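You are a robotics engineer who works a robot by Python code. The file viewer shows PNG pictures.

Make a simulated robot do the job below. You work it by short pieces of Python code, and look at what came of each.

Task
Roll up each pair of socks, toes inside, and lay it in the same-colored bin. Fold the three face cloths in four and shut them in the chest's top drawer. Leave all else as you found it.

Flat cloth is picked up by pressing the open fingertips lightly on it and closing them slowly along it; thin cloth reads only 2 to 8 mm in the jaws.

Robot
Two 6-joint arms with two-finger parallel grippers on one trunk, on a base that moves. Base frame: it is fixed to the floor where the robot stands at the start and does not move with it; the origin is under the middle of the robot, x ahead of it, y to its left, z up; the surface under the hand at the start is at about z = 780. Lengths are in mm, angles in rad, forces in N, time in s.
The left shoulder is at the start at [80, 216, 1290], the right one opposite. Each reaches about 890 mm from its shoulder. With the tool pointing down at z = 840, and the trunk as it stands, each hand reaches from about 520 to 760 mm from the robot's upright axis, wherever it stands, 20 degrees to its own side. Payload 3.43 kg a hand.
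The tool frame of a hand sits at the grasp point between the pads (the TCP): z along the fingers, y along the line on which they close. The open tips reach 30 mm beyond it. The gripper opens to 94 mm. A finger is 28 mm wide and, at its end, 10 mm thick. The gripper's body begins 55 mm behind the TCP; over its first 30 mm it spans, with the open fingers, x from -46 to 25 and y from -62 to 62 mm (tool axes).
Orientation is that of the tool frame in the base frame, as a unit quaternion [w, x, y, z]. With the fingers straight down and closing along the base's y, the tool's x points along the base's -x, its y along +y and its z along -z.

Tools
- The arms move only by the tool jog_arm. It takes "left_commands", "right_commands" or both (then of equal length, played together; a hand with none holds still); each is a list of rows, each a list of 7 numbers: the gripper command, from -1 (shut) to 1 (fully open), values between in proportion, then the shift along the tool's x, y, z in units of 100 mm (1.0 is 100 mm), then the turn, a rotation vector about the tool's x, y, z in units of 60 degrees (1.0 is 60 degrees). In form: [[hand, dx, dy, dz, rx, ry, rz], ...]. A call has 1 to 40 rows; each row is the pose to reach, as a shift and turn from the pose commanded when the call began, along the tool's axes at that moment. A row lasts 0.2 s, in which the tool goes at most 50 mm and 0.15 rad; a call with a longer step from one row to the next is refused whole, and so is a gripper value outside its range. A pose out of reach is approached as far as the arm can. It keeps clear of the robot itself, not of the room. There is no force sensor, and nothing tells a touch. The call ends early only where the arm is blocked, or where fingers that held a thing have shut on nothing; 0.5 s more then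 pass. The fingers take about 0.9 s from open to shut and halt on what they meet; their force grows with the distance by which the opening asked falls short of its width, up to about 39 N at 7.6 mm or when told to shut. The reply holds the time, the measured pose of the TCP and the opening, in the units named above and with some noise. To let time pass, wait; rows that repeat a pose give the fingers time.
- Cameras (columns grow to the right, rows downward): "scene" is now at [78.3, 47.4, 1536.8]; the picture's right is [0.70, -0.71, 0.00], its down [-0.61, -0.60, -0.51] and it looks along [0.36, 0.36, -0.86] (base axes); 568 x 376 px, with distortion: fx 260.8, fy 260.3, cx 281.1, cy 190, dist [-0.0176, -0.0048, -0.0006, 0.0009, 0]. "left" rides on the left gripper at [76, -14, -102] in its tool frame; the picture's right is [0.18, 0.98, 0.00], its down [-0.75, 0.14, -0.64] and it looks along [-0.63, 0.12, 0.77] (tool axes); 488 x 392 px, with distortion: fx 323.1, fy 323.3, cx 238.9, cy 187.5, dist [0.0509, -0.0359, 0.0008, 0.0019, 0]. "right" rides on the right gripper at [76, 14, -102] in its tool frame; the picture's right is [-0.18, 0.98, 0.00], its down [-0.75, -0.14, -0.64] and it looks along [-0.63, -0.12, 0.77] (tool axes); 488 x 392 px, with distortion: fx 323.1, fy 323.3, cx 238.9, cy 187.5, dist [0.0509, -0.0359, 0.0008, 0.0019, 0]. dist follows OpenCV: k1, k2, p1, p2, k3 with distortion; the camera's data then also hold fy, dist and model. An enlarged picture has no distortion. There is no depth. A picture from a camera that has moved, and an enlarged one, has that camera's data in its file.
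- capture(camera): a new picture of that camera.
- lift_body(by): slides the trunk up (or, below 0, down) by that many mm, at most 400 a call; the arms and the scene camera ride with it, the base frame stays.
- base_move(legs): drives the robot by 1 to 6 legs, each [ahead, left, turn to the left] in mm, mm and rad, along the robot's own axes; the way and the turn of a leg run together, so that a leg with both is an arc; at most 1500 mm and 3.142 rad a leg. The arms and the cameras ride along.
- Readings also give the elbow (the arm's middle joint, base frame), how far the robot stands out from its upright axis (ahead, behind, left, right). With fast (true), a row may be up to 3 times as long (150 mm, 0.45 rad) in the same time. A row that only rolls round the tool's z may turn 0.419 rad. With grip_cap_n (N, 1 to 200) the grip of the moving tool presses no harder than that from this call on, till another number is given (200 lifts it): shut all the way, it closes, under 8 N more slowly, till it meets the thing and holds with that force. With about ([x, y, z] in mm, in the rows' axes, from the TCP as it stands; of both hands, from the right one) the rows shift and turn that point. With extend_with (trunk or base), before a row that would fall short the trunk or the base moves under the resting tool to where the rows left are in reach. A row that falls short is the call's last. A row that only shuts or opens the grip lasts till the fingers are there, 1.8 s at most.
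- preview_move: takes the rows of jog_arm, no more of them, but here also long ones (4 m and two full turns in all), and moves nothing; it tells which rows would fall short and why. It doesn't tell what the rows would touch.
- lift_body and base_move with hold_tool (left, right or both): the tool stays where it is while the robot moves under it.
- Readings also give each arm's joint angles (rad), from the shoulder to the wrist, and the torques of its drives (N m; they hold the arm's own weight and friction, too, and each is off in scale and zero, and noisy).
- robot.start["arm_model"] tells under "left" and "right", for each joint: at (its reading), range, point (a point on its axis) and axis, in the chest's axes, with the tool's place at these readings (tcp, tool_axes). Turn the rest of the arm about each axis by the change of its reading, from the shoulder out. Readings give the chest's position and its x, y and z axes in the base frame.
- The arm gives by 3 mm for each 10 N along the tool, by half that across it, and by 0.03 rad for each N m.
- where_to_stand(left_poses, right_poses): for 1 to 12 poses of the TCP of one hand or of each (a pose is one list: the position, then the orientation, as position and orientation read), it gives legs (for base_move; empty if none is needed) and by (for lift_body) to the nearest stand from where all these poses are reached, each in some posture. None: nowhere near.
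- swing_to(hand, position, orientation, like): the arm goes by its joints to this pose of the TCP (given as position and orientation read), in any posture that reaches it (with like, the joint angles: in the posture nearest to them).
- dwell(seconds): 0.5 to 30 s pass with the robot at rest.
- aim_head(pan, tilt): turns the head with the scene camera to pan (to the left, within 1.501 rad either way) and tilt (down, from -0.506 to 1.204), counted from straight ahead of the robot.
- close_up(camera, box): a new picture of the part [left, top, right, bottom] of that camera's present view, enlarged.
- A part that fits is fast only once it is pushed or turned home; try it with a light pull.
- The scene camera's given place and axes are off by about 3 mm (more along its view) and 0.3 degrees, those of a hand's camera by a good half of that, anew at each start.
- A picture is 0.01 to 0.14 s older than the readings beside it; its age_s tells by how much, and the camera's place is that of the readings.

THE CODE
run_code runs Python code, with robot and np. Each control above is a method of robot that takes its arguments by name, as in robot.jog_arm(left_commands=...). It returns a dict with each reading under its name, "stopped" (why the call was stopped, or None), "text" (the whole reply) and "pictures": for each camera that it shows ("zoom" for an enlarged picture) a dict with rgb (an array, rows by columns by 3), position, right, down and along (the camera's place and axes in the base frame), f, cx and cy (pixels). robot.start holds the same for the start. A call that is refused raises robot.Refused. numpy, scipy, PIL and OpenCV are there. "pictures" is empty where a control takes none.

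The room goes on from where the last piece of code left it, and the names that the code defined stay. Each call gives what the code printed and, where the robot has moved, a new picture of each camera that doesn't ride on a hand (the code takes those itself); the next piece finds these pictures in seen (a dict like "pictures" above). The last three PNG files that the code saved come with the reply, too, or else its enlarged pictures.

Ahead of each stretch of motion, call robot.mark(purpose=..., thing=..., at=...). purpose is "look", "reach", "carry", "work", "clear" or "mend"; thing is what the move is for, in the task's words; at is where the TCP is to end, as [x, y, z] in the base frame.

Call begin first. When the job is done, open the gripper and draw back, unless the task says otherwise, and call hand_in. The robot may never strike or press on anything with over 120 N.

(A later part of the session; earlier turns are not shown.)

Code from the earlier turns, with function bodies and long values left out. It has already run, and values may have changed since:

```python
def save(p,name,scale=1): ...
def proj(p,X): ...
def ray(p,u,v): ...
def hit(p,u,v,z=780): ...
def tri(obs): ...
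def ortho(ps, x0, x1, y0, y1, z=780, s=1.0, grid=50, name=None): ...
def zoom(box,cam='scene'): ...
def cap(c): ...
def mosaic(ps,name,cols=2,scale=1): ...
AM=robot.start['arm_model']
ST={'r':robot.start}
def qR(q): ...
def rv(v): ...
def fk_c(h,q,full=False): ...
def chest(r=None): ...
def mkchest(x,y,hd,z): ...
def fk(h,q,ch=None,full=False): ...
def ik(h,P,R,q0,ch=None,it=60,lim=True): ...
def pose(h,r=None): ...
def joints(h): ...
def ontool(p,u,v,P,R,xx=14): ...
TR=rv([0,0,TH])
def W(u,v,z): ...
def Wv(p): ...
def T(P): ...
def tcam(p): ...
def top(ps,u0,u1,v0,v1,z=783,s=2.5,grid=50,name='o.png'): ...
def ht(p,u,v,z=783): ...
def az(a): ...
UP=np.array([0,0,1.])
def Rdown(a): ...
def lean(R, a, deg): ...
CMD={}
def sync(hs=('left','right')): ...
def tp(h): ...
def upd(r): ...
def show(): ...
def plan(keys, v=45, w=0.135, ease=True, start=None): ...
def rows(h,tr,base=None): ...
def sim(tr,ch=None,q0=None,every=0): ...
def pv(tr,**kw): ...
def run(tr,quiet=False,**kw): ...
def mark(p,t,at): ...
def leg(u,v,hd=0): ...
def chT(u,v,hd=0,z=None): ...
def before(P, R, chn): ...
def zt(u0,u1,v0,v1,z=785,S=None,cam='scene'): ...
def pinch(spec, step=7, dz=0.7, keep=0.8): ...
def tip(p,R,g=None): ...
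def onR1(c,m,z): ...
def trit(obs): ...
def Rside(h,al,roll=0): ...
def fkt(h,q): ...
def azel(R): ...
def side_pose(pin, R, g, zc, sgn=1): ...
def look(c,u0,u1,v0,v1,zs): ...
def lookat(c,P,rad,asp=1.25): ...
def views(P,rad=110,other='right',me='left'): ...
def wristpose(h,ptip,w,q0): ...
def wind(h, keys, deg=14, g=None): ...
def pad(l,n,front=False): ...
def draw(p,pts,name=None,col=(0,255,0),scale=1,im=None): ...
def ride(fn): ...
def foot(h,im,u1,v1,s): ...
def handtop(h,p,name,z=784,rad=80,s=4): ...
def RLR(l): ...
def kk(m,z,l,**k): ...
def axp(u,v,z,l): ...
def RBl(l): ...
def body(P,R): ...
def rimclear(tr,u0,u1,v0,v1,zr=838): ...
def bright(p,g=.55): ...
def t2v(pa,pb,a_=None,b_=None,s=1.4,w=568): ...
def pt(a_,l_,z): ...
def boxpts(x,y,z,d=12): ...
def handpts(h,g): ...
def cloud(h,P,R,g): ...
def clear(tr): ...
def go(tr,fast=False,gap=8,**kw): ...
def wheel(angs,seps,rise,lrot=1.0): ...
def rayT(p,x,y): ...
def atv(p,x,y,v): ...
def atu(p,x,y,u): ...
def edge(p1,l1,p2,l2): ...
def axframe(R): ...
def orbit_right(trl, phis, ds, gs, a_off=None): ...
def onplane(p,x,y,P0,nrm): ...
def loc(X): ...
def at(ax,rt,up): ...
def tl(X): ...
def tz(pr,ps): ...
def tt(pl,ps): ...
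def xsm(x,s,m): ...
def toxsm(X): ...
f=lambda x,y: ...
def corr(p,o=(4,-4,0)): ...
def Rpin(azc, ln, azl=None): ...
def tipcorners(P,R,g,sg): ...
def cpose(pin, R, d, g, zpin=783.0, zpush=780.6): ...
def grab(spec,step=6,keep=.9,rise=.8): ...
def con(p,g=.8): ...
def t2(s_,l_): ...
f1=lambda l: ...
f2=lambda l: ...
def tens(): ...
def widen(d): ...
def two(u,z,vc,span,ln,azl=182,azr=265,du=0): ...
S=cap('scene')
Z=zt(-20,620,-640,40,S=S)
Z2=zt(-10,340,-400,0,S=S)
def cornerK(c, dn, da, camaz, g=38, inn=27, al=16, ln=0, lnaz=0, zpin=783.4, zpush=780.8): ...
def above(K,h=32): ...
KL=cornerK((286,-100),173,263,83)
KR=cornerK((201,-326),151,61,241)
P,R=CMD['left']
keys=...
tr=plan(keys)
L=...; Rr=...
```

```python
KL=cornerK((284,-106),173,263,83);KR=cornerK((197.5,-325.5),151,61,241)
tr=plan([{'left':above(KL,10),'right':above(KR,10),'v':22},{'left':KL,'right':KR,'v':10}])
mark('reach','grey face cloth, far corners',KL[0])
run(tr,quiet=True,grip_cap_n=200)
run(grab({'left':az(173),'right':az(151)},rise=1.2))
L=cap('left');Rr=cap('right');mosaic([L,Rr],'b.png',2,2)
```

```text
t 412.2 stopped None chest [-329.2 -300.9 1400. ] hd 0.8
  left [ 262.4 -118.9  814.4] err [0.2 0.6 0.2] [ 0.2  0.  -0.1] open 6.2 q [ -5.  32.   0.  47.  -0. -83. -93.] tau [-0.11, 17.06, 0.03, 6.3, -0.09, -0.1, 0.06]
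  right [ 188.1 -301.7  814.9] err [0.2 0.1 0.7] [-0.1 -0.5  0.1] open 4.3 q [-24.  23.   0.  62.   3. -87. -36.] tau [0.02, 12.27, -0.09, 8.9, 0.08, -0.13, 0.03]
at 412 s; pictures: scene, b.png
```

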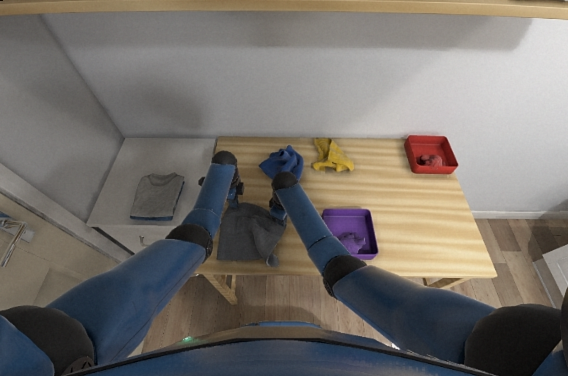

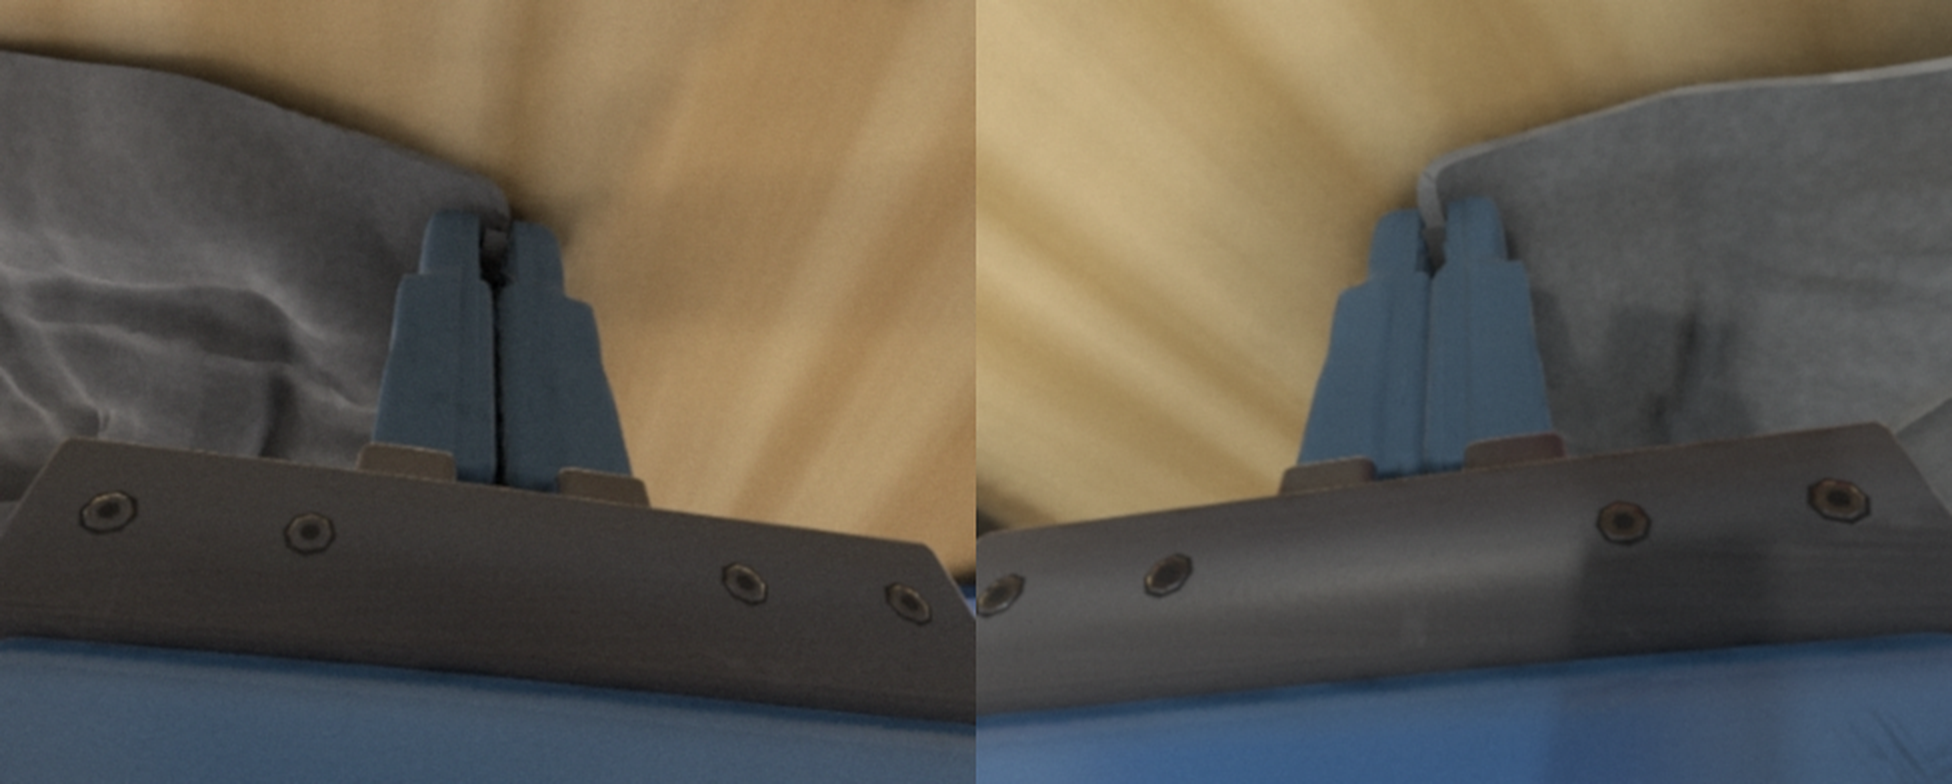

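```python
def tips(h): return CMD[h][0]+30*CMD[h][1][:,2]
print(tips('left'),tips('right'),np.linalg.norm(tips('left')-tips('right')))
def pair(u,z,vc,span,ln,hd=0,g=0):
    # both hands on one edge, pads along it, cameras outward; hd turns the edge about z
    c=np.array([u,vc,z],float);e=az(90+hd)
    return {'left':tip(c+e*span/2,lean(Rdown(90+hd),hd,ln),g),'right':tip(c-e*span/2,lean(Rdown(270+hd),hd,ln),g)}
keys=[pair(200,850,-208,196,6,-16),pair(150,950,-206,196,16,-6),pair(110,1055,-205,197,28,0)]
tr=plan(keys,v=40)
print([round(np.linalg.norm(a[0]+30*a[1][:,2]-b[0]-30*b[1][:,2])) for a,b in zip(tr['left'],tr['right'])])
mark('work','grey face cloth: hang it out',keys[-1]['left'][0])
if go(tr):
    print(tens())
    S=cap('scene');Z=zt(0,250,-380,-30,z=[780,1060],S=S);save(bright(Z,.7)['rgb'],'a.png',1.6)
    L=cap('left');Rr=cap('right');mosaic([L,Rr],'b.png',2,2)
```

```text
[ 260.3 -119.2  784.3] [ 186.  -300.9  784.3] 196.22559682023123
[196, 196, 196, 196, 196, 196, 196, 196, 197, 197]
left 10 rows; worst 0.0 min [  -6.   -2.    0.   57.   -3. -114. -103.] max [ -4.  28.   0. 143.   1. -87. -87.] end [  -6.   -2.    0.  143.   -3. -114.  -87.] elbow zmin 1037
right 10 rows; worst 6.6 min [ -40.    8.    0.   67.  -20. -115.  -62.] max [-25.  22.   0. 131.   2. -90. -38.] end [ -40.    8.    0.  131.  -20. -115.  -62.] elbow zmin 1046
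hand gap min 70 at row 0 lowest {'left': 798, 'right': 798}
every row is in reach
t 414.8 stopped None chest [-328.8 -300.8 1400. ] hd 0.8
  left [  95.8 -106.2 1081.9] err [-0.1  0.3  0.4] [ 0.   0.2 -0.4] open 3.1 q [  -6.   -1.    0.  143.   -2. -114.  -87.] tau [0.19, 6.94, -0.01, 5.99, -0.08, 0.74, 0.08]
  right [  95.4 -303.4 1080.6] err [-0.5  0.1 -0.9] [ 0.1 -0.3 -0. ] open 3.5 q [ -40.    8.    0.  131.  -20. -115.  -61.] tau [0.48, 8.28, -0.17, 7.56, -0.3, 0.44, 0.07]
0.5826086956521739
at 415 s; pictures: scene, a.png, b.png
```

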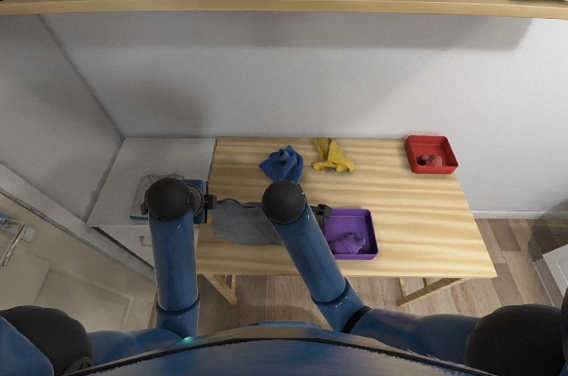

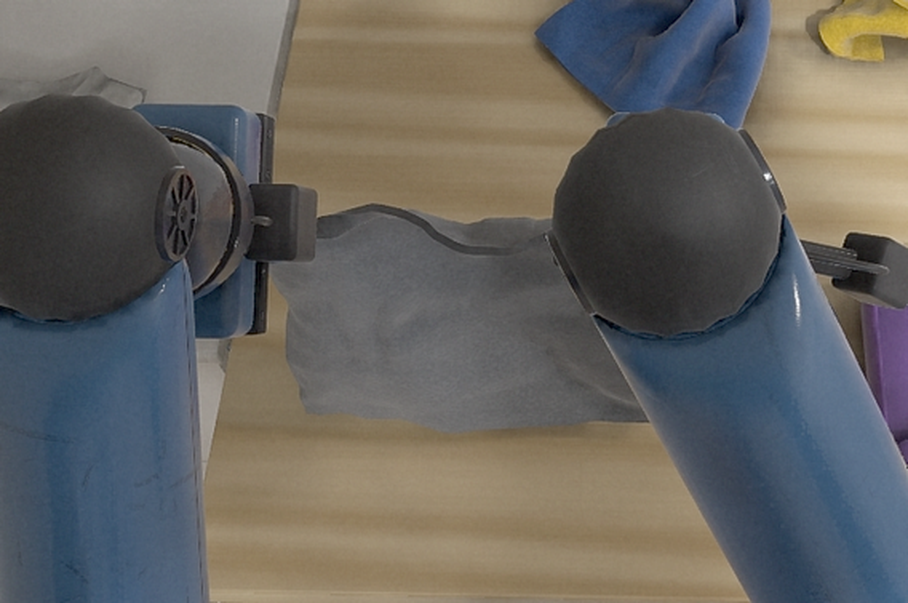

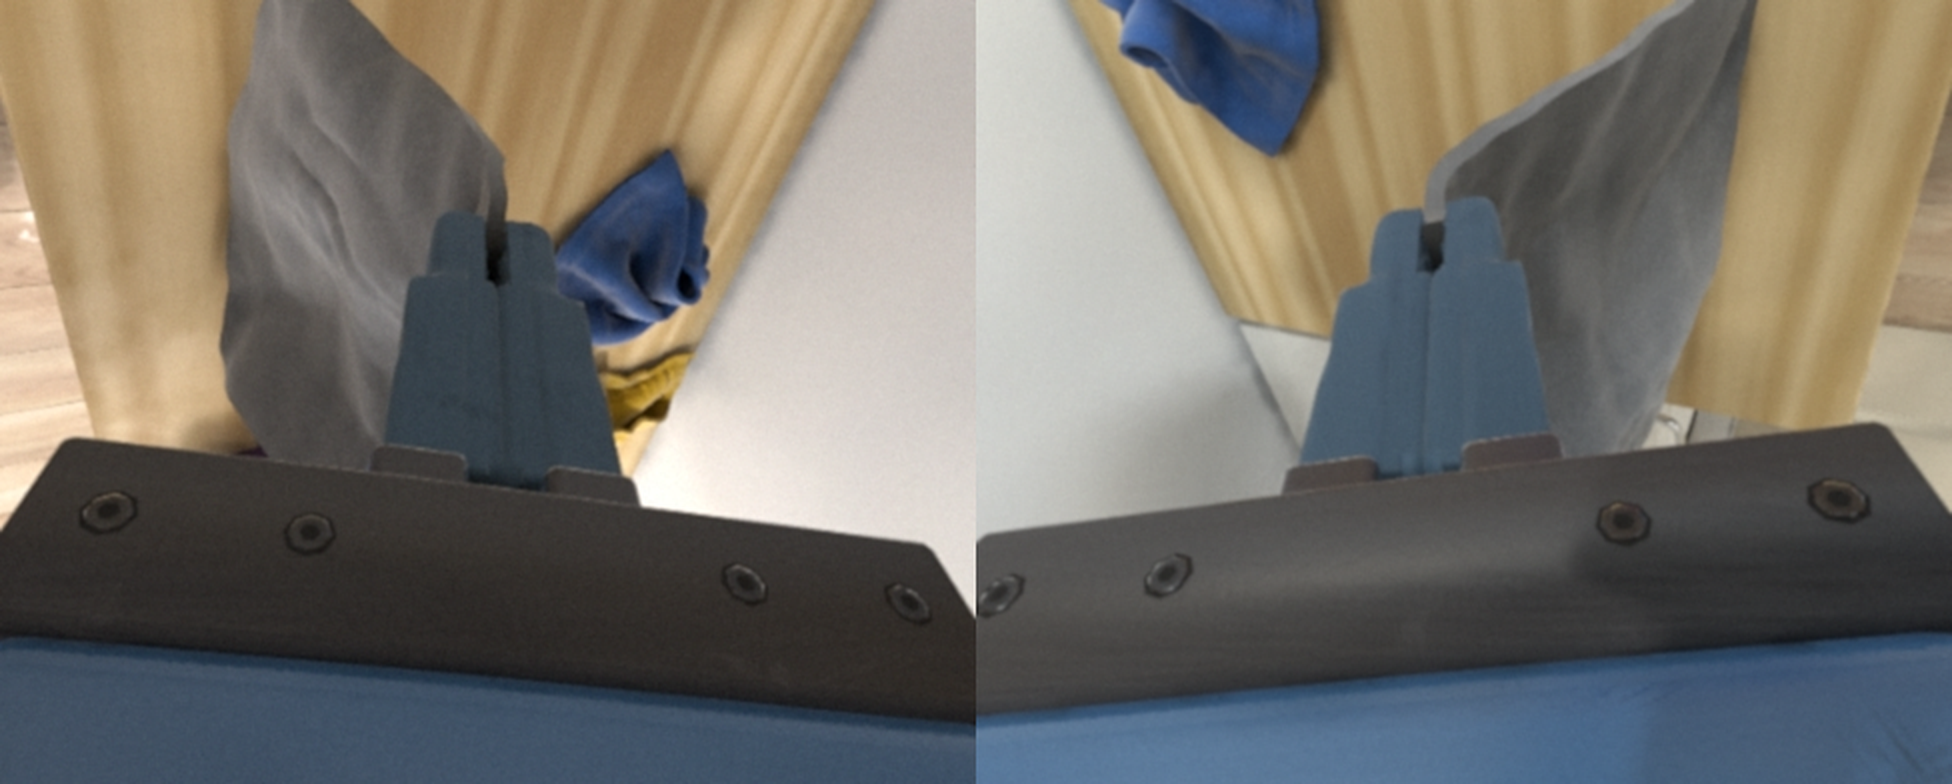

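```python
keys=[pair(128,1022,-205,201,27),pair(180,968,-205,204,22),pair(290,885,-205,204,8)]
tr=plan(keys,v=28)
mark('work','grey face cloth: lay out and fold in half',keys[-1]['left'][0])
if go(tr):
    print(tens())
    S=cap('scene');Z=zt(40,330,-380,-30,z=[780,890],S=S);save(bright(Z,.7)['rgb'],'a.png',1.6)
    top([corr(bright(Z,.7))],40,330,-380,-30,z=783,s=2.5,grid=50,name='o.png')
    L=cap('left');Rr=cap('right');mosaic([L,Rr],'b.png',2,2)
```

```text
left 11 rows; worst 0.0 min [  -6.   -2.    0.   76.   -2. -111.  -88.] max [ -3.  26.   0. 141.  -0. -94. -87.] end [ -3.  26.   0.  76.  -0. -94. -88.] elbow zmin 1036
right 11 rows; worst 0.0 min [ -39.    7.    0.   65.  -19. -114.  -68.] max [-22.  32.   0. 129.  -3. -90. -61.] end [-22.  32.   0.  65.  -3. -90. -68.] elbow zmin 1045
hand gap min 75 at row 0 lowest {'left': 883, 'right': 883}
every row is in reach
t 418.4 stopped None chest [-330.2 -300.9 1400. ] hd 0.8
  left [ 285.1 -102.7  915.3] err [-0.7  0.3  0.6] [ 0.2 -0.3 -0.3] open 3.5 q [ -3.  26.   0.  76.  -1. -93. -88.] tau [0.0, 16.38, 0.13, 7.67, -0.07, 0.1, 0.06]
  right [ 284.5 -306.3  916.4] err [-1.3  0.7  1.7] [-0.2 -0.5  0.1] open 3.5 q [-22.  32.   0.  66.  -3. -90. -67.] tau [-0.23, 14.29, -0.01, 10.15, -0.24, 0.15, 0.07]
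-0.2
at 418 s; pictures: scene, a.png, o.png, b.png
```

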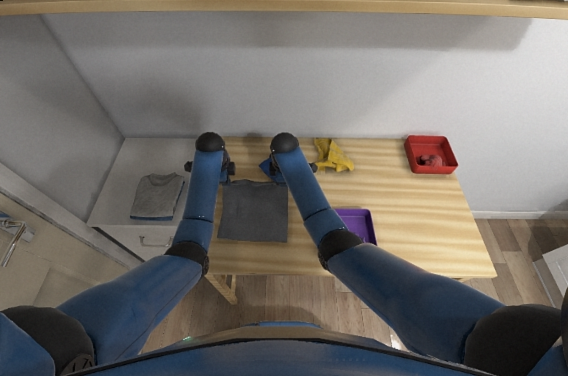

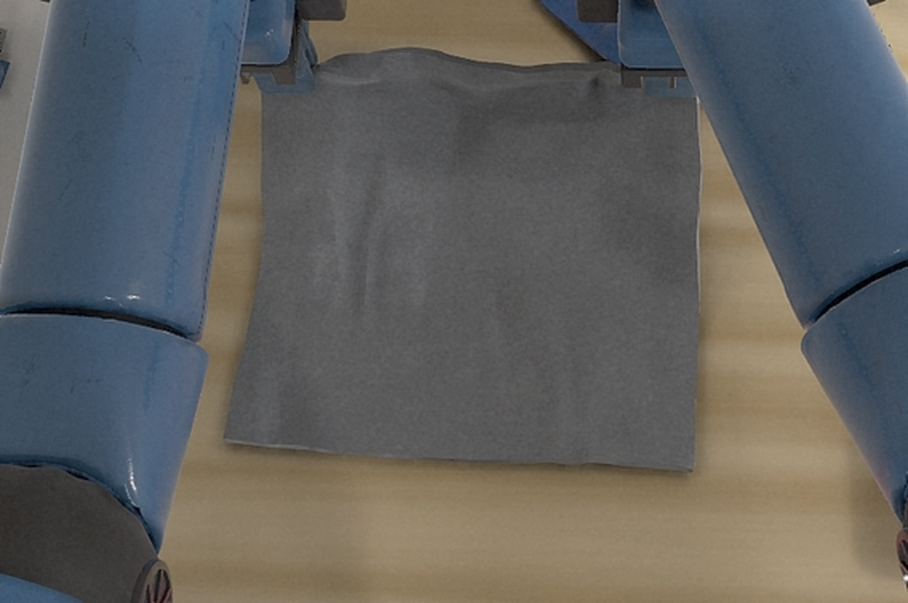

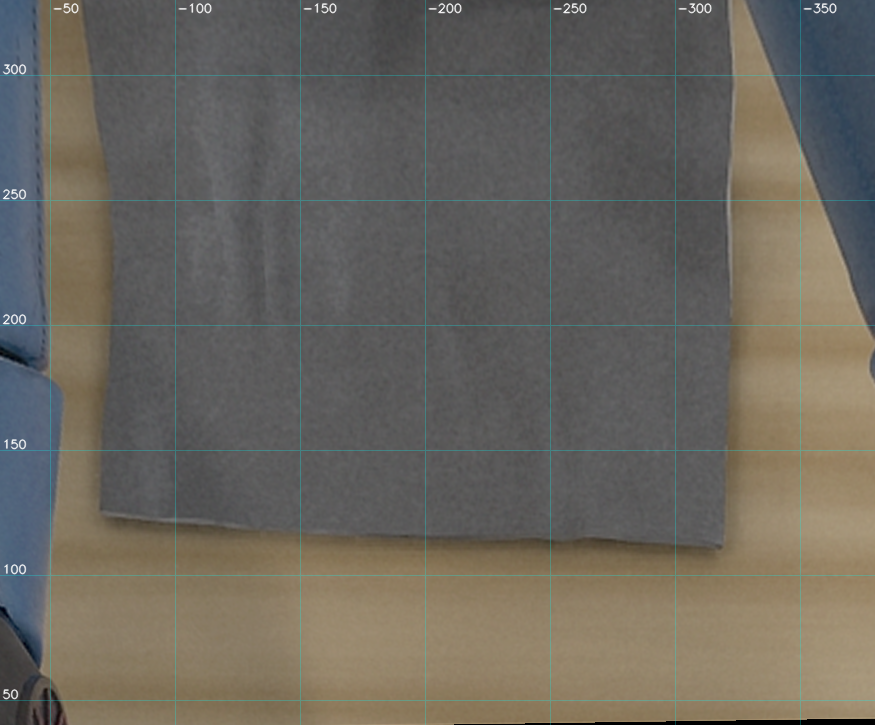

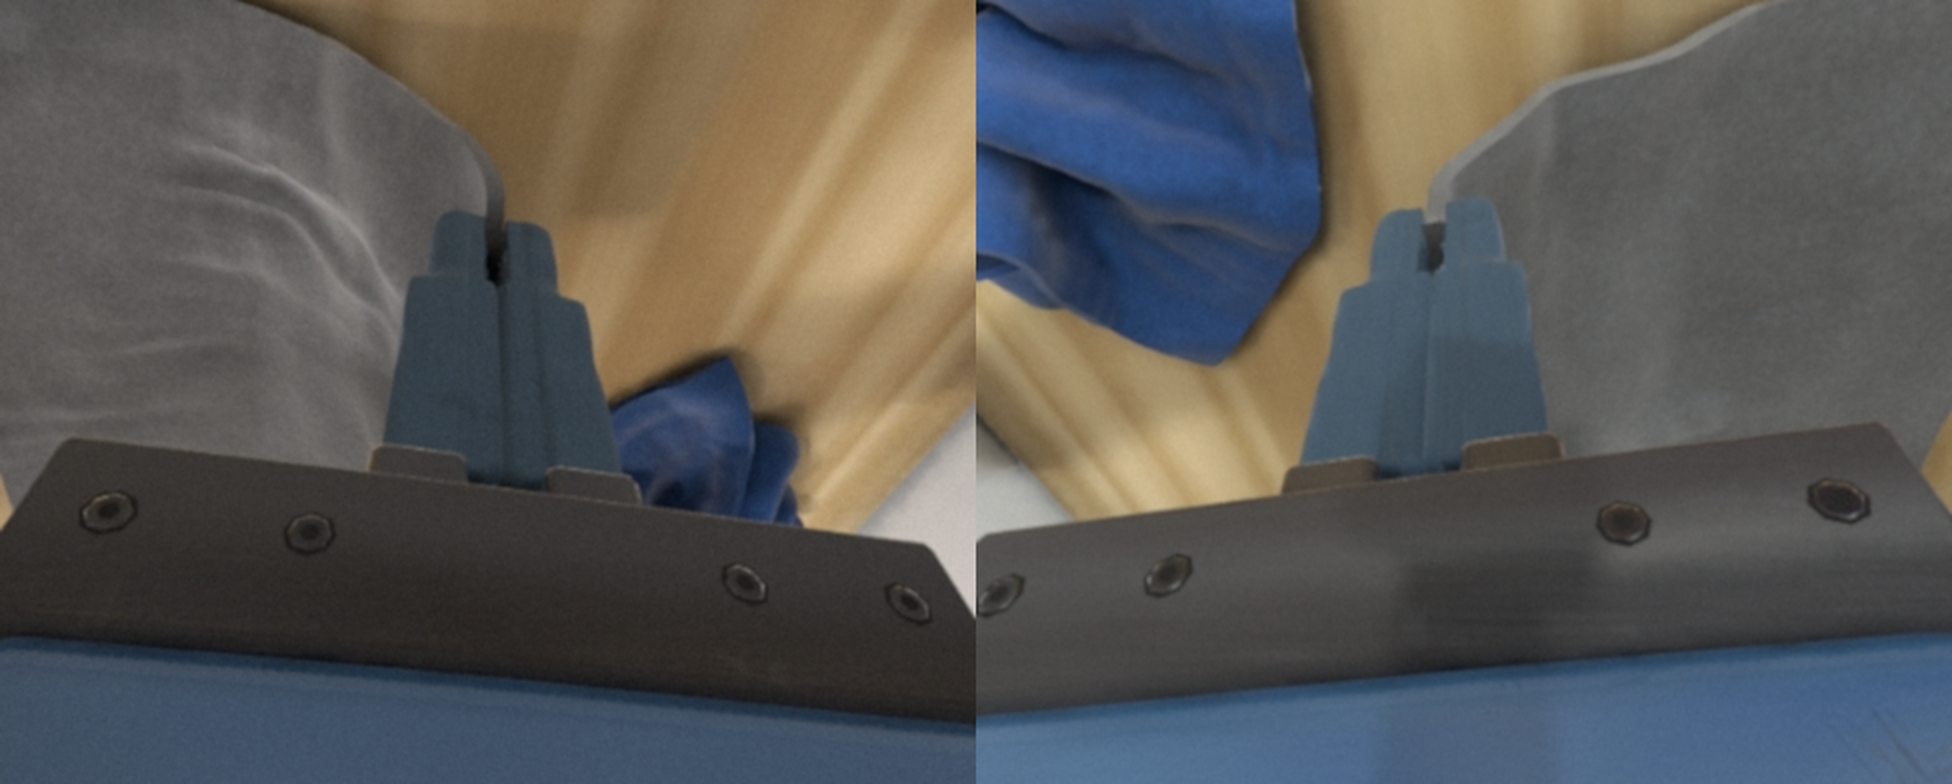

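```python
keys=[pair(245,893,-200,210,15,-1.5),pair(190,868,-196,214,28,-2.6),pair(150,826,-195,216,38,-3.2),pair(132,799,-194.5,216,40,-3.2)]
tr=plan(keys,v=26)
mark('work','grey face cloth: fold in half',keys[-1]['left'][0])
if go(tr):
    print(tens())
    S=cap('scene');Z=zt(40,330,-380,-30,z=[780,830],S=S);save(bright(Z,.7)['rgb'],'a.png',1.6)
    L=cap('left');Rr=cap('right');mosaic([L,Rr],'b.png',2,2)
    a=handtop('left',L,'c.png');b=handtop('right',Rr,'c.png');save(np.hstack([a,b]),'c.png')
```

```text
left 10 rows; worst 0.0 min [ -3. -17.   0.  80.  -0. -94. -96.] max [  1.  23.   0. 107.   4. -45. -88.] end [  1. -17.   0. 102.   4. -45. -96.] elbow zmin 1036
right 10 rows; worst 0.0 min [-44.  -6.   0.  70. -33. -92. -67.] max [-22.  29.   0.  98.  -4. -62. -32.] end [-44.  -6.   0.  92. -33. -62. -32.] elbow zmin 1036
hand gap min 82 at row 0 lowest {'left': 791, 'right': 791}
every row is in reach
t 420.9 stopped None chest [-329.1 -300.8 1400. ] hd 0.8
  left [118.6 -84.2 822.5] err [-0.2  1.4  0.5] [-0.   0.3 -0.3] open 3.1 q [  1. -17.   0. 103.   5. -46. -98.] tau [0.71, 4.08, 0.04, 8.34, -0.5, 0.82, 0.09]
  right [ 106.5 -301.1  822.5] err [-0.2  0.2  0.5] [-0.1 -0.4  0.3] open 3.5 q [-44.  -6.   0.  93. -33. -61. -32.] tau [1.63, 4.94, 0.02, 9.36, -1.01, -0.13, -0.02]
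2.0347826086956524
at 421 s; pictures: scene, a.png, b.png, c.png
```

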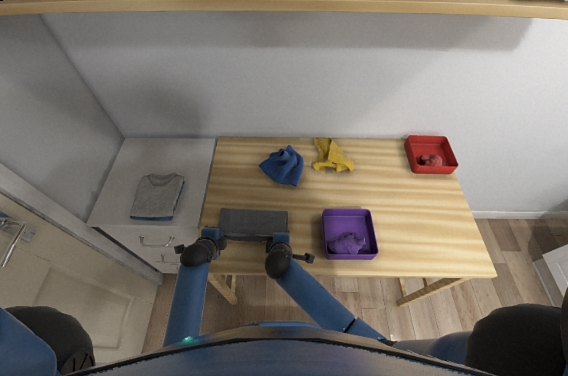

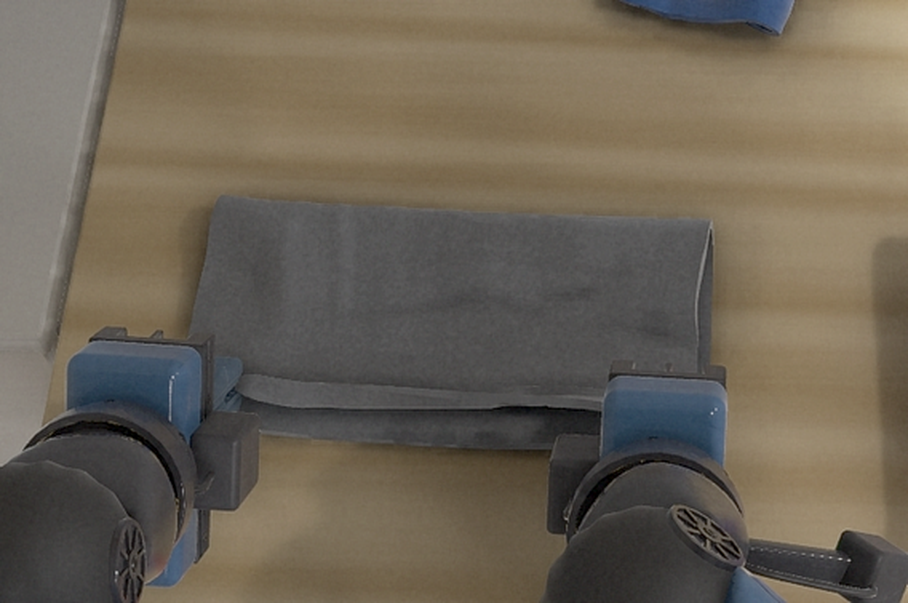

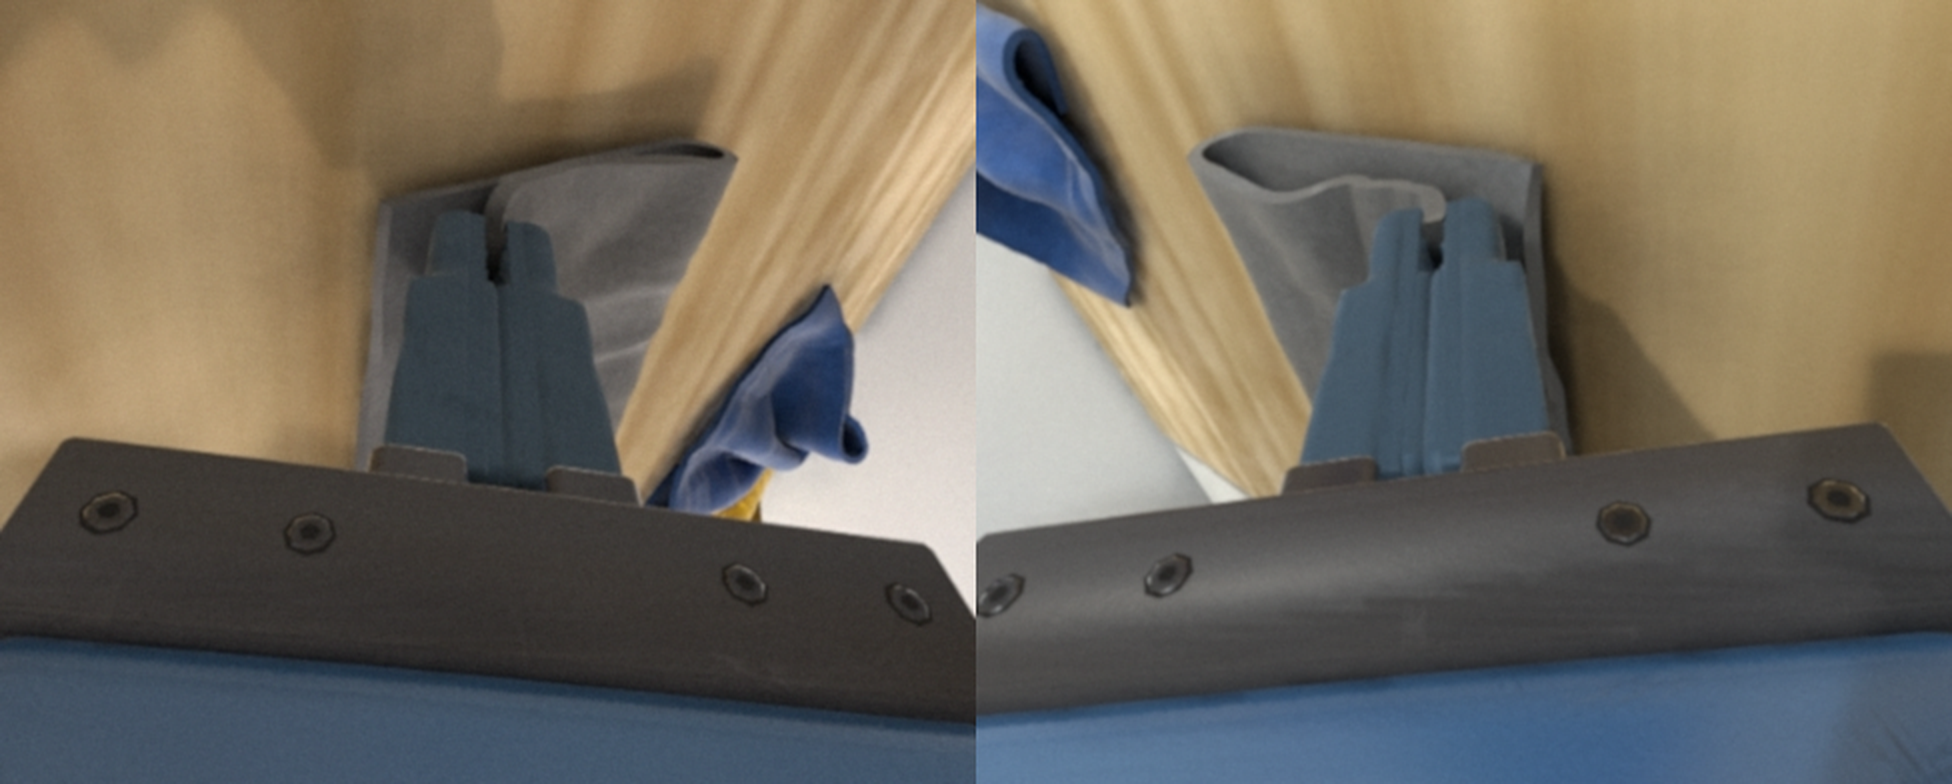

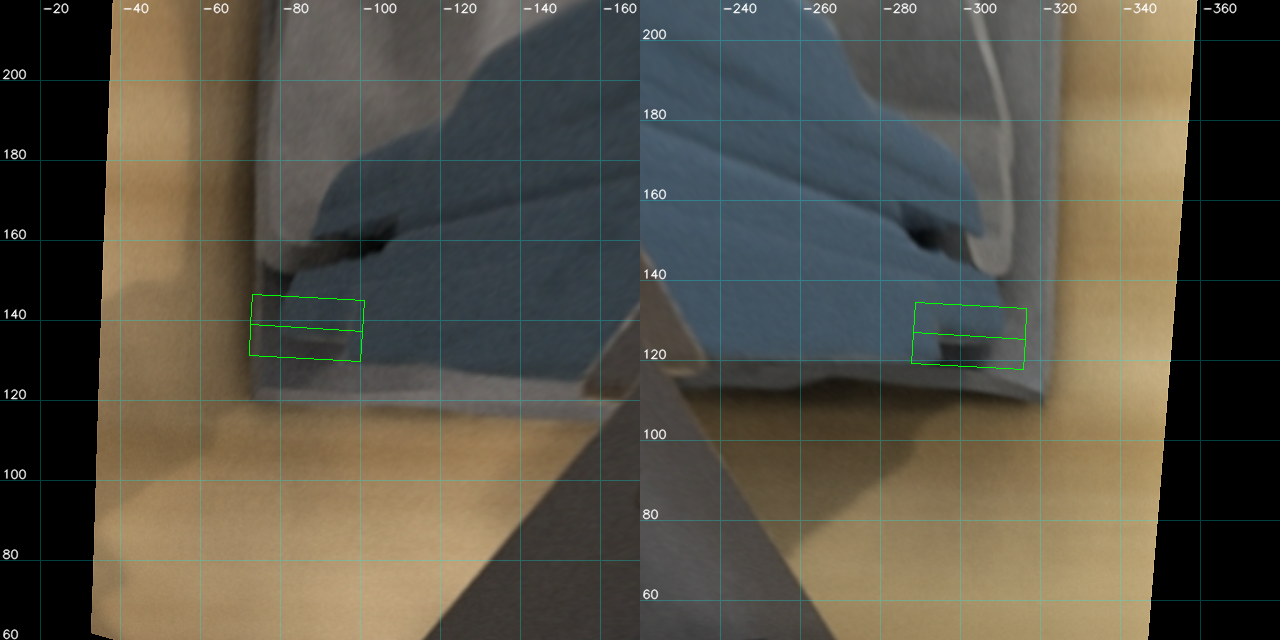

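```python
k0=pair(126,798,-196.5,216,40,-2.6)
def rel(K,g=18,back=0,up=0):
    P,R,_=K;y=R[:,1]*np.sign(R[2,1])
    return (P+y*(g-4)/2-R[:,2]*back+UP*up,R,g)
keys=[dict(k0,n=1.5),{h:rel(k0[h]) for h in k0}|{'n':2},{h:rel(k0[h],18,0) for h in k0}|{'n':1},{h:rel(k0[h],18,24,0) for h in k0}|{'v':14},{h:rel(k0[h],24,60,40) for h in k0}]
tr=plan(keys,v=35)
mark('clear','grey face cloth',keys[-1]['left'][0])
if go(tr):
    S=cap('scene');Z=zt(60,300,-360,-30,z=[780,800],S=S);save(bright(Z,.7)['rgb'],'a.png',1.6)
    top([corr(bright(Z,.7))],60,300,-360,-30,z=788,s=2.5,grid=50,name='o.png')
    L=cap('left');Rr=cap('right');mosaic([L,Rr],'b.png',2,2)
```

```text
left 10 rows; worst 0.0 min [ -0. -25.   0. 103.   3. -59. -96.] max [  0. -18.   0. 124.   4. -45. -94.] end [  0. -25.   0. 124.   3. -59. -94.] elbow zmin 1044
right 10 rows; worst 0.0 min [-49. -11.   0.  93. -33. -78. -38.] max [-44.  -6.   0. 113. -31. -61. -32.] end [-49. -11.   0. 113. -31. -78. -38.] elbow zmin 1036
hand gap min 92 at row 0 lowest {'left': 790, 'right': 790}
every row is in reach
t 424.0 stopped None chest [-328.9 -300.8 1400. ] hd 0.8
  left [ 80.6 -84.7 913.6] err [-0.1  1.6  0.2] [-0.   0.1 -0.5] open 24.2 q [  1. -25.   0. 124.   3. -60. -96.] tau [-0.14, 1.17, 0.03, 7.9, 0.0, 0.89, 0.06]
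  right [  70.5 -302.6  913.3] err [-0.5 -0.5 -0.1] [ 0.  -0.2  0.2] open 23.8 q [-49. -11.   0. 114. -32. -77. -38.] tau [0.4, 4.54, -0.01, 10.29, -0.9, 0.32, 0.01]
at 424 s; pictures: scene, a.png, o.png, b.png
```

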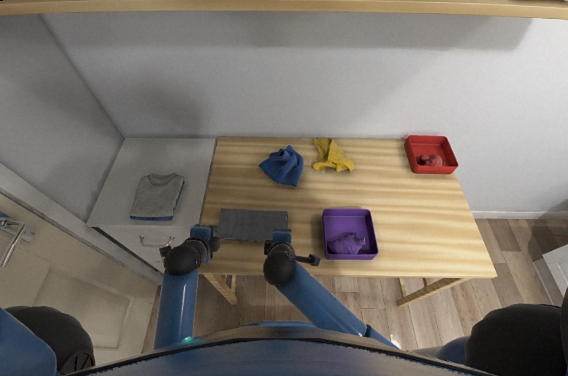

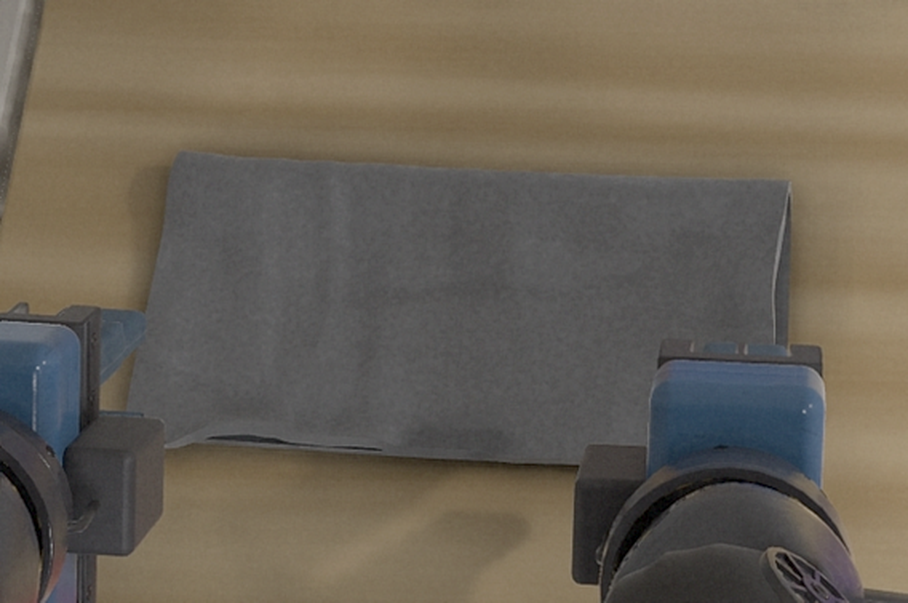

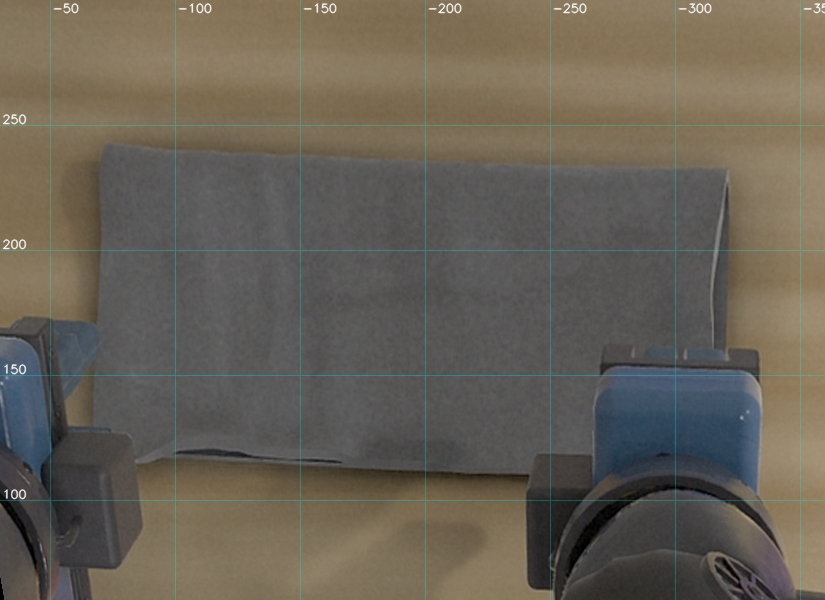

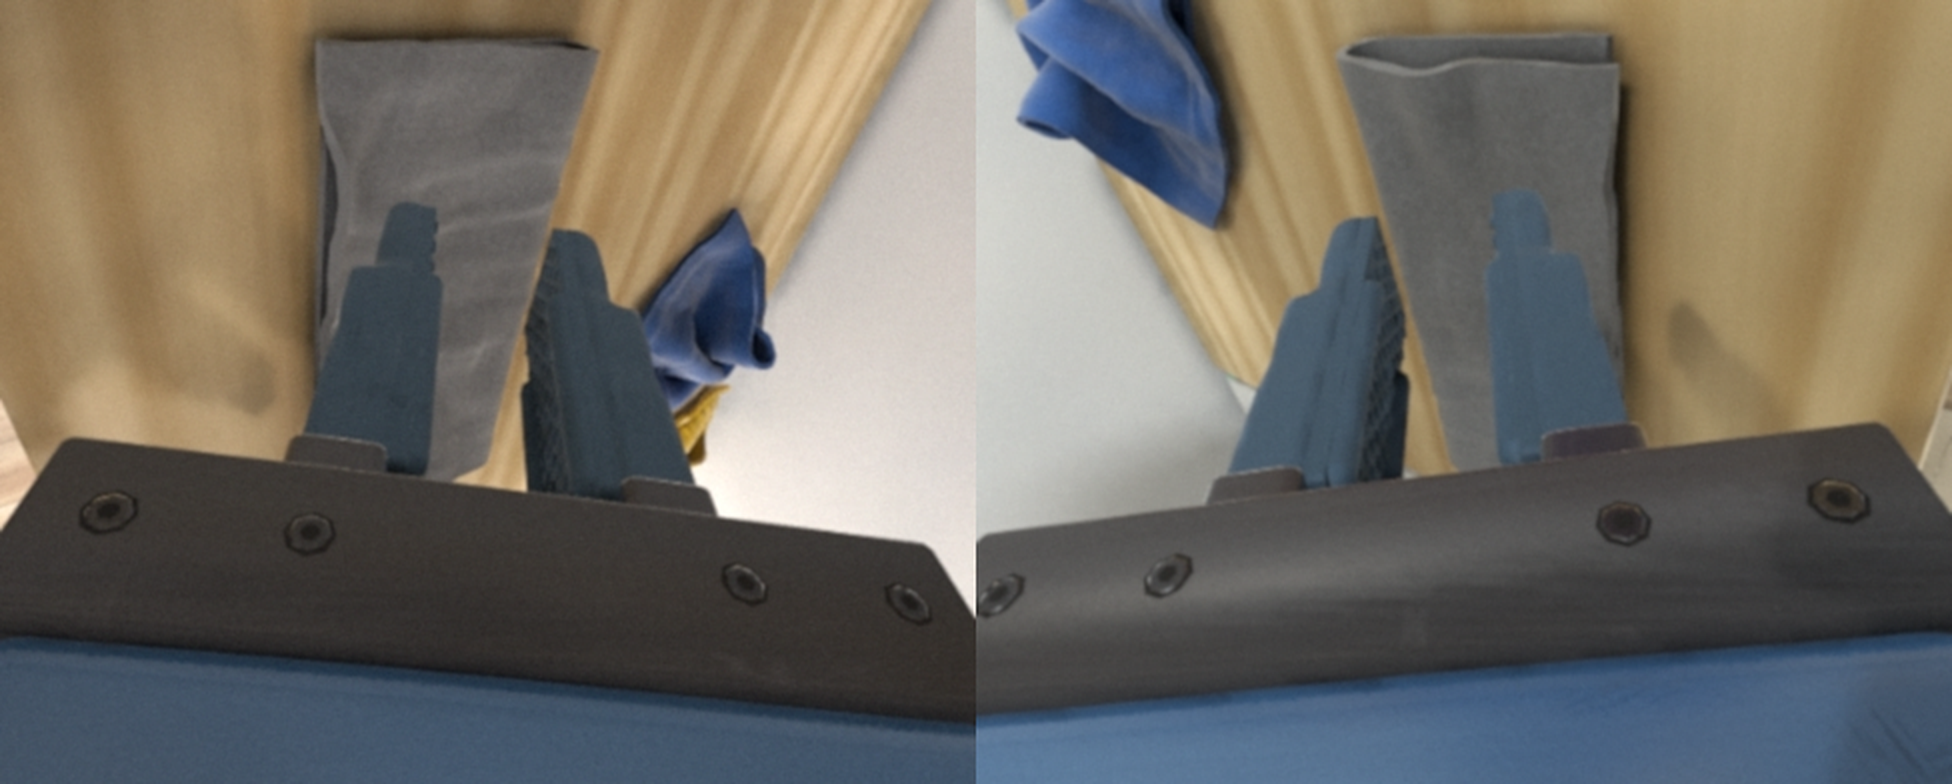

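```python
print(T((501.7,372.7,650)) if True else '',T((473,493.6,655)))
print(ST['r']['text'][:1800])
S=cap('scene');Z=zt(100,640,-20,480,z=[500,780],S=S);save(Z['rgb'],'a.png',1.6)
Z2=zt(120,190,100,380,z=[560,740],S=S);save(Z2['rgb'],'b.png',1.6)
```

```text
[175.4 154.6 650. ] [170.3 278.7 655. ]
time: 424.0
left_position: [454.3, 119.7, 913.6]
left_orientation: [0.224, 0.617, 0.709, 0.257]
left_opening: 24.2
left_joint angles: [0.016, -0.429, 0.0, 2.166, 0.061, -1.044, -1.667]
left_joint torques: [-0.14, 1.17, 0.03, 7.9, 0.0, 0.89, 0.06]
left_elbow: [12.0, 31.0, 1055.0]
right_position: [485.9, -96.1, 913.3]
right_orientation: [-0.261, 0.712, -0.612, 0.224]
right_opening: 23.8
right_joint angles: [-0.855, -0.192, 0.0, 1.981, -0.55, -1.347, -0.66]
right_joint torques: [0.4, 4.54, -0.01, 10.29, -0.9, 0.32, 0.01]
right_elbow: [200.0, -394.0, 1037.0]
left joints allow a turn about the tool's z of: [1.222, -4.538]
right joints allow a turn about the tool's z of: [3.665, -2.269]
trunk travel left (down, up): [-732.0, 108.0]
robot x, y, heading: [91.8, -169.0, 0.206]
stands out: [450.0, 400.0, 340.0, 370.0]
chest position: [93.5, -170.5, 1400.0]
chest axes: [[0.9786, 0.2058, -0.0004], [-0.2058, 0.9786, -0.0001], [0.0004, 0.0002, 1.0]]
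head pan, tilt: [-0.002, 1.0]
at 424 s; pictures: a.png, b.png
```

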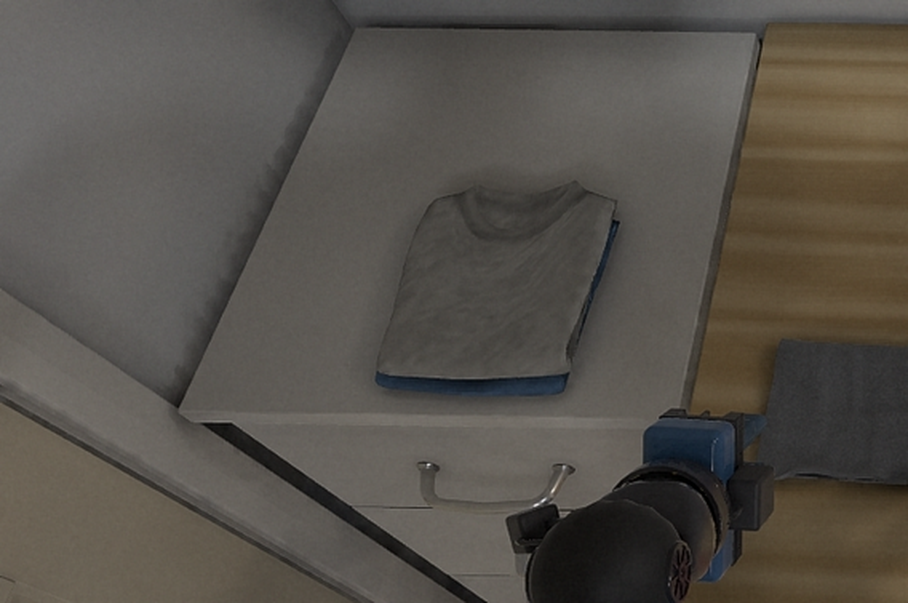

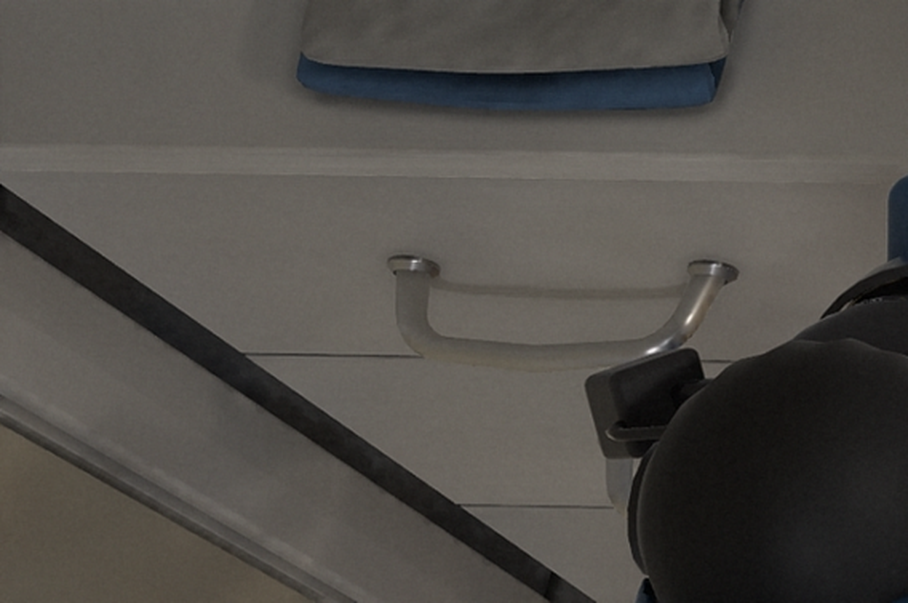

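```python
Zc=corr(Z2)
for nm,(x,y) in {'footL':(413,265),'footR':(712,270),'seam1':(400,356),'seam2':(540,506),'topedge lower':(500,176),'topedge upper':(500,152)}.items():
    print(nm,[atu(Zc,x/1.6,y/1.6,u).round() for u in(165,173)])
for nm,(x,y) in {'barmid':(560,358),'barL':(440,345),'barR':(660,345)}.items():
    print(nm,[ht(Zc,x/1.6,y/1.6,z).round() for z in(645,652,660)])
Zd=corr(Z)
for nm,(x,y) in {'top FL':(178,408),'top BL':(355,28),'top BR':(756,33),'topFR?':(688,400)}.items():
    print(nm,[ht(Zd,x/1.6,y/1.6,z).round() for z in(760,770,780)])
print(np.degrees(AM['left']['range']).round())
def Rh(al,cam=+1,hd=0):
    # fingers toward azimuth hd, al deg below level, closing in the vertical plane; cam=+1 camera on the left
    return lean(Rdown(90+hd if cam>0 else 270+hd),hd,90-al)
for zc in(1150,1200,1250,1300):
  ch=chT(-329,-301,.8,zc)
  for al in(20,35,45):
    for cam in(1,-1):
        R=Rh(al,cam);q=joints('left');out=[]
        if cam<0:q[6]=1.2
        for u in(135,0,-130):
            q,e,er=ik('left',Wv((u,217,652)),TR@R,q,ch,it=200);out.append((np.degrees(q).round().astype(int).tolist(),round(e+300*er)))
        print(zc,al,cam,out)
```

```text
footL [array([165., 258., 681.]), array([173., 269., 661.])]
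footR [array([165., 135., 680.]), array([173., 144., 660.])]
seam1 [array([165., 312., 575.]), array([173., 325., 553.])]
seam2 [array([165., 340., 356.]), array([173., 353., 329.])]
topedge lower [array([165., 184., 771.]), array([173., 194., 753.])]
topedge upper [array([165., 175., 793.]), array([173., 184., 775.])]
barmid [array([140., 205., 645.]), array([137., 202., 652.]), array([134., 198., 660.])]
barL [array([145., 257., 645.]), array([142., 253., 652.]), array([139., 248., 660.])]
barR [array([146., 165., 645.]), array([143., 162., 652.]), array([140., 158., 660.])]
top FL [array([182., 442., 760.]), array([178., 433., 770.]), array([173., 425., 780.])]
top BL [array([626., 441., 760.]), array([616., 433., 770.]), array([606., 424., 780.])]
top BR [array([624.,  13., 760.]), array([615.,  10., 770.]), array([605.,   6., 780.])]
topFR? [array([196.,   7., 760.]), array([191.,   4., 770.]), array([187.,   0., 780.])]
[[-107.  107.]
 [ -66.  124.]
 [   0.    0.]
 [   2.  147.]
 [-164.  164.]
 [-115.  115.]
 [-172.  172.]]
1150 20 1 [([56, 1, 0, 83, 70, -57, -172], 8), ([78, -7, 0, 92, 71, -78, -172], 46), ([102, -6, 0, 92, 69, -101, -172], 90)]
1150 20 -1 [([56, 1, 0, 83, 70, -57, 7], 0), ([78, -7, 0, 92, 71, -78, -1], 0), ([102, -6, 0, 92, 69, -101, -9], 0)]
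1150 35 1 [([53, 3, 0, 90, 48, -63, -155], 0), ([74, -7, 0, 101, 53, -79, -168], 0), ([98, -8, 0, 102, 55, -99, -172], 52)]
1150 35 -1 [([53, 3, 0, 90, 48, -63, 25], 0), ([74, -7, 0, 101, 53, -79, 12], 0), ([98, -8, 0, 102, 55, -99, -2], 0)]
1150 45 1 [([50, 5, 0, 93, 36, -70, -145], 0), ([70, -6, 0, 104, 42, -83, -160], 0), ([94, -9, 0, 107, 46, -99, -172], 26)]
1150 45 -1 [([50, 5, 0, 93, 36, -70, 35], 0), ([70, -6, 0, 104, 42, -83, 20], 0), ([94, -9, 0, 107, 46, -99, 3], 0)]
1200 20 1 [([56, 4, 0, 71, 76, -54, -172], 67), ([78, -5, 0, 80, 73, -75, -172], 94), ([102, -4, 0, 80, 67, -97, -172], 136)]
1200 20 -1 [([56, 4, 0, 71, 76, -54, -5], 0), ([78, -5, 0, 80, 73, -75, -10], 0), ([102, -4, 0, 80, 67, -97, -18], 0)]
1200 35 1 [([53, 4, 0, 80, 52, -57, -163], 0), ([74, -6, 0, 90, 55, -74, -172], 18), ([98, -7, 0, 92, 54, -94, -172], 91)]
1200 35 -1 [([53, 4, 0, 80, 52, -57, 17], 0), ([74, -6, 0, 90, 55, -74, 5], 0), ([98, -7, 0, 92, 54, -94, -9], 0)]
1200 45 1 [([50, 5, 0, 83, 38, -62, -152], 0), ([70, -5, 0, 95, 43, -76, -166], 0), ([94, -8, 0, 98, 45, -93, -172], 60)]
1200 45 -1 [([50, 5, 0, 83, 38, -62, 29], 0), ([70, -5, 0, 95, 43, -76, 14], 0), ([94, -8, 0, 98, 45, -93, -3], 0)]
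1250 20 1 [([56, 9, 0, 55, 84, -52, -172], 140), ([78, -1, 0, 66, 76, -72, -172], 148), ([102, 0, 0, 66, 66, -93, -172], 186)]
1250 20 -1 [([56, 9, 0, 55, 84, -52, -19], 0), ([78, -1, 0, 66, 76, -72, -20], 0), ([102, 0, 0, 66, 66, -93, -28], 0)]
1250 35 1 [([53, 7, 0, 67, 58, -51, -172], 6), ([74, -3, 0, 79, 58, -69, -172], 61), ([98, -5, 0, 80, 54, -88, -172], 131)]
1250 35 -1 [([53, 7, 0, 67, 58, -51, 7], 0), ([74, -3, 0, 79, 58, -69, -4], 0), ([98, -5, 0, 80, 54, -88, -17], 0)]
1250 45 1 [([50, 7, 0, 71, 42, -55, -159], 0), ([70, -4, 0, 84, 45, -69, -172], 5), ([94, -7, 0, 87, 45, -86, -172], 93)]
1250 45 -1 [([50, 7, 0, 71, 42, -55, 21], 0), ([70, -4, 0, 84, 45, -69, 7], 0), ([94, -7, 0, 87, 45, -86, -10], 0)]
1300 20 1 [([56, 20, 0, 24, 99, -53, -172], 262), ([78, 6, 0, 46, 80, -69, -172], 218), ([102, 7, 0, 46, 66, -88, -172], 248)]
1300 20 -1 [([56, 20, 0, 24, 99, -53, -42], 0), ([78, 6, 0, 46, 80, -69, -34], 0), ([102, 7, 0, 46, 66, -88, -39], 0)]
1300 35 1 [([53, 12, 0, 50, 67, -46, -172], 81), ([74, 1, 0, 64, 62, -64, -172], 113), ([98, -1, 0, 66, 55, -82, -172], 175)]
1300 35 -1 [([53, 12, 0, 50, 67, -46, -7], 0), ([74, 1, 0, 64, 62, -64, -13], 0), ([98, -1, 0, 66, 55, -82, -25], 0)]
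1300 45 1 [([50, 11, 0, 56, 49, -47, -169], 0), ([70, -1, 0, 71, 49, -63, -172], 46), ([94, -4, 0, 74, 46, -80, -172], 129)]
1300 45 -1 [([50, 11, 0, 56, 49, -47, 11], 0), ([70, -1, 0, 71, 49, -63, -1], 0), ([94, -4, 0, 74, 46, -80, -17], 0)]
at 424 s; pictures: none, as the robot has not moved
```

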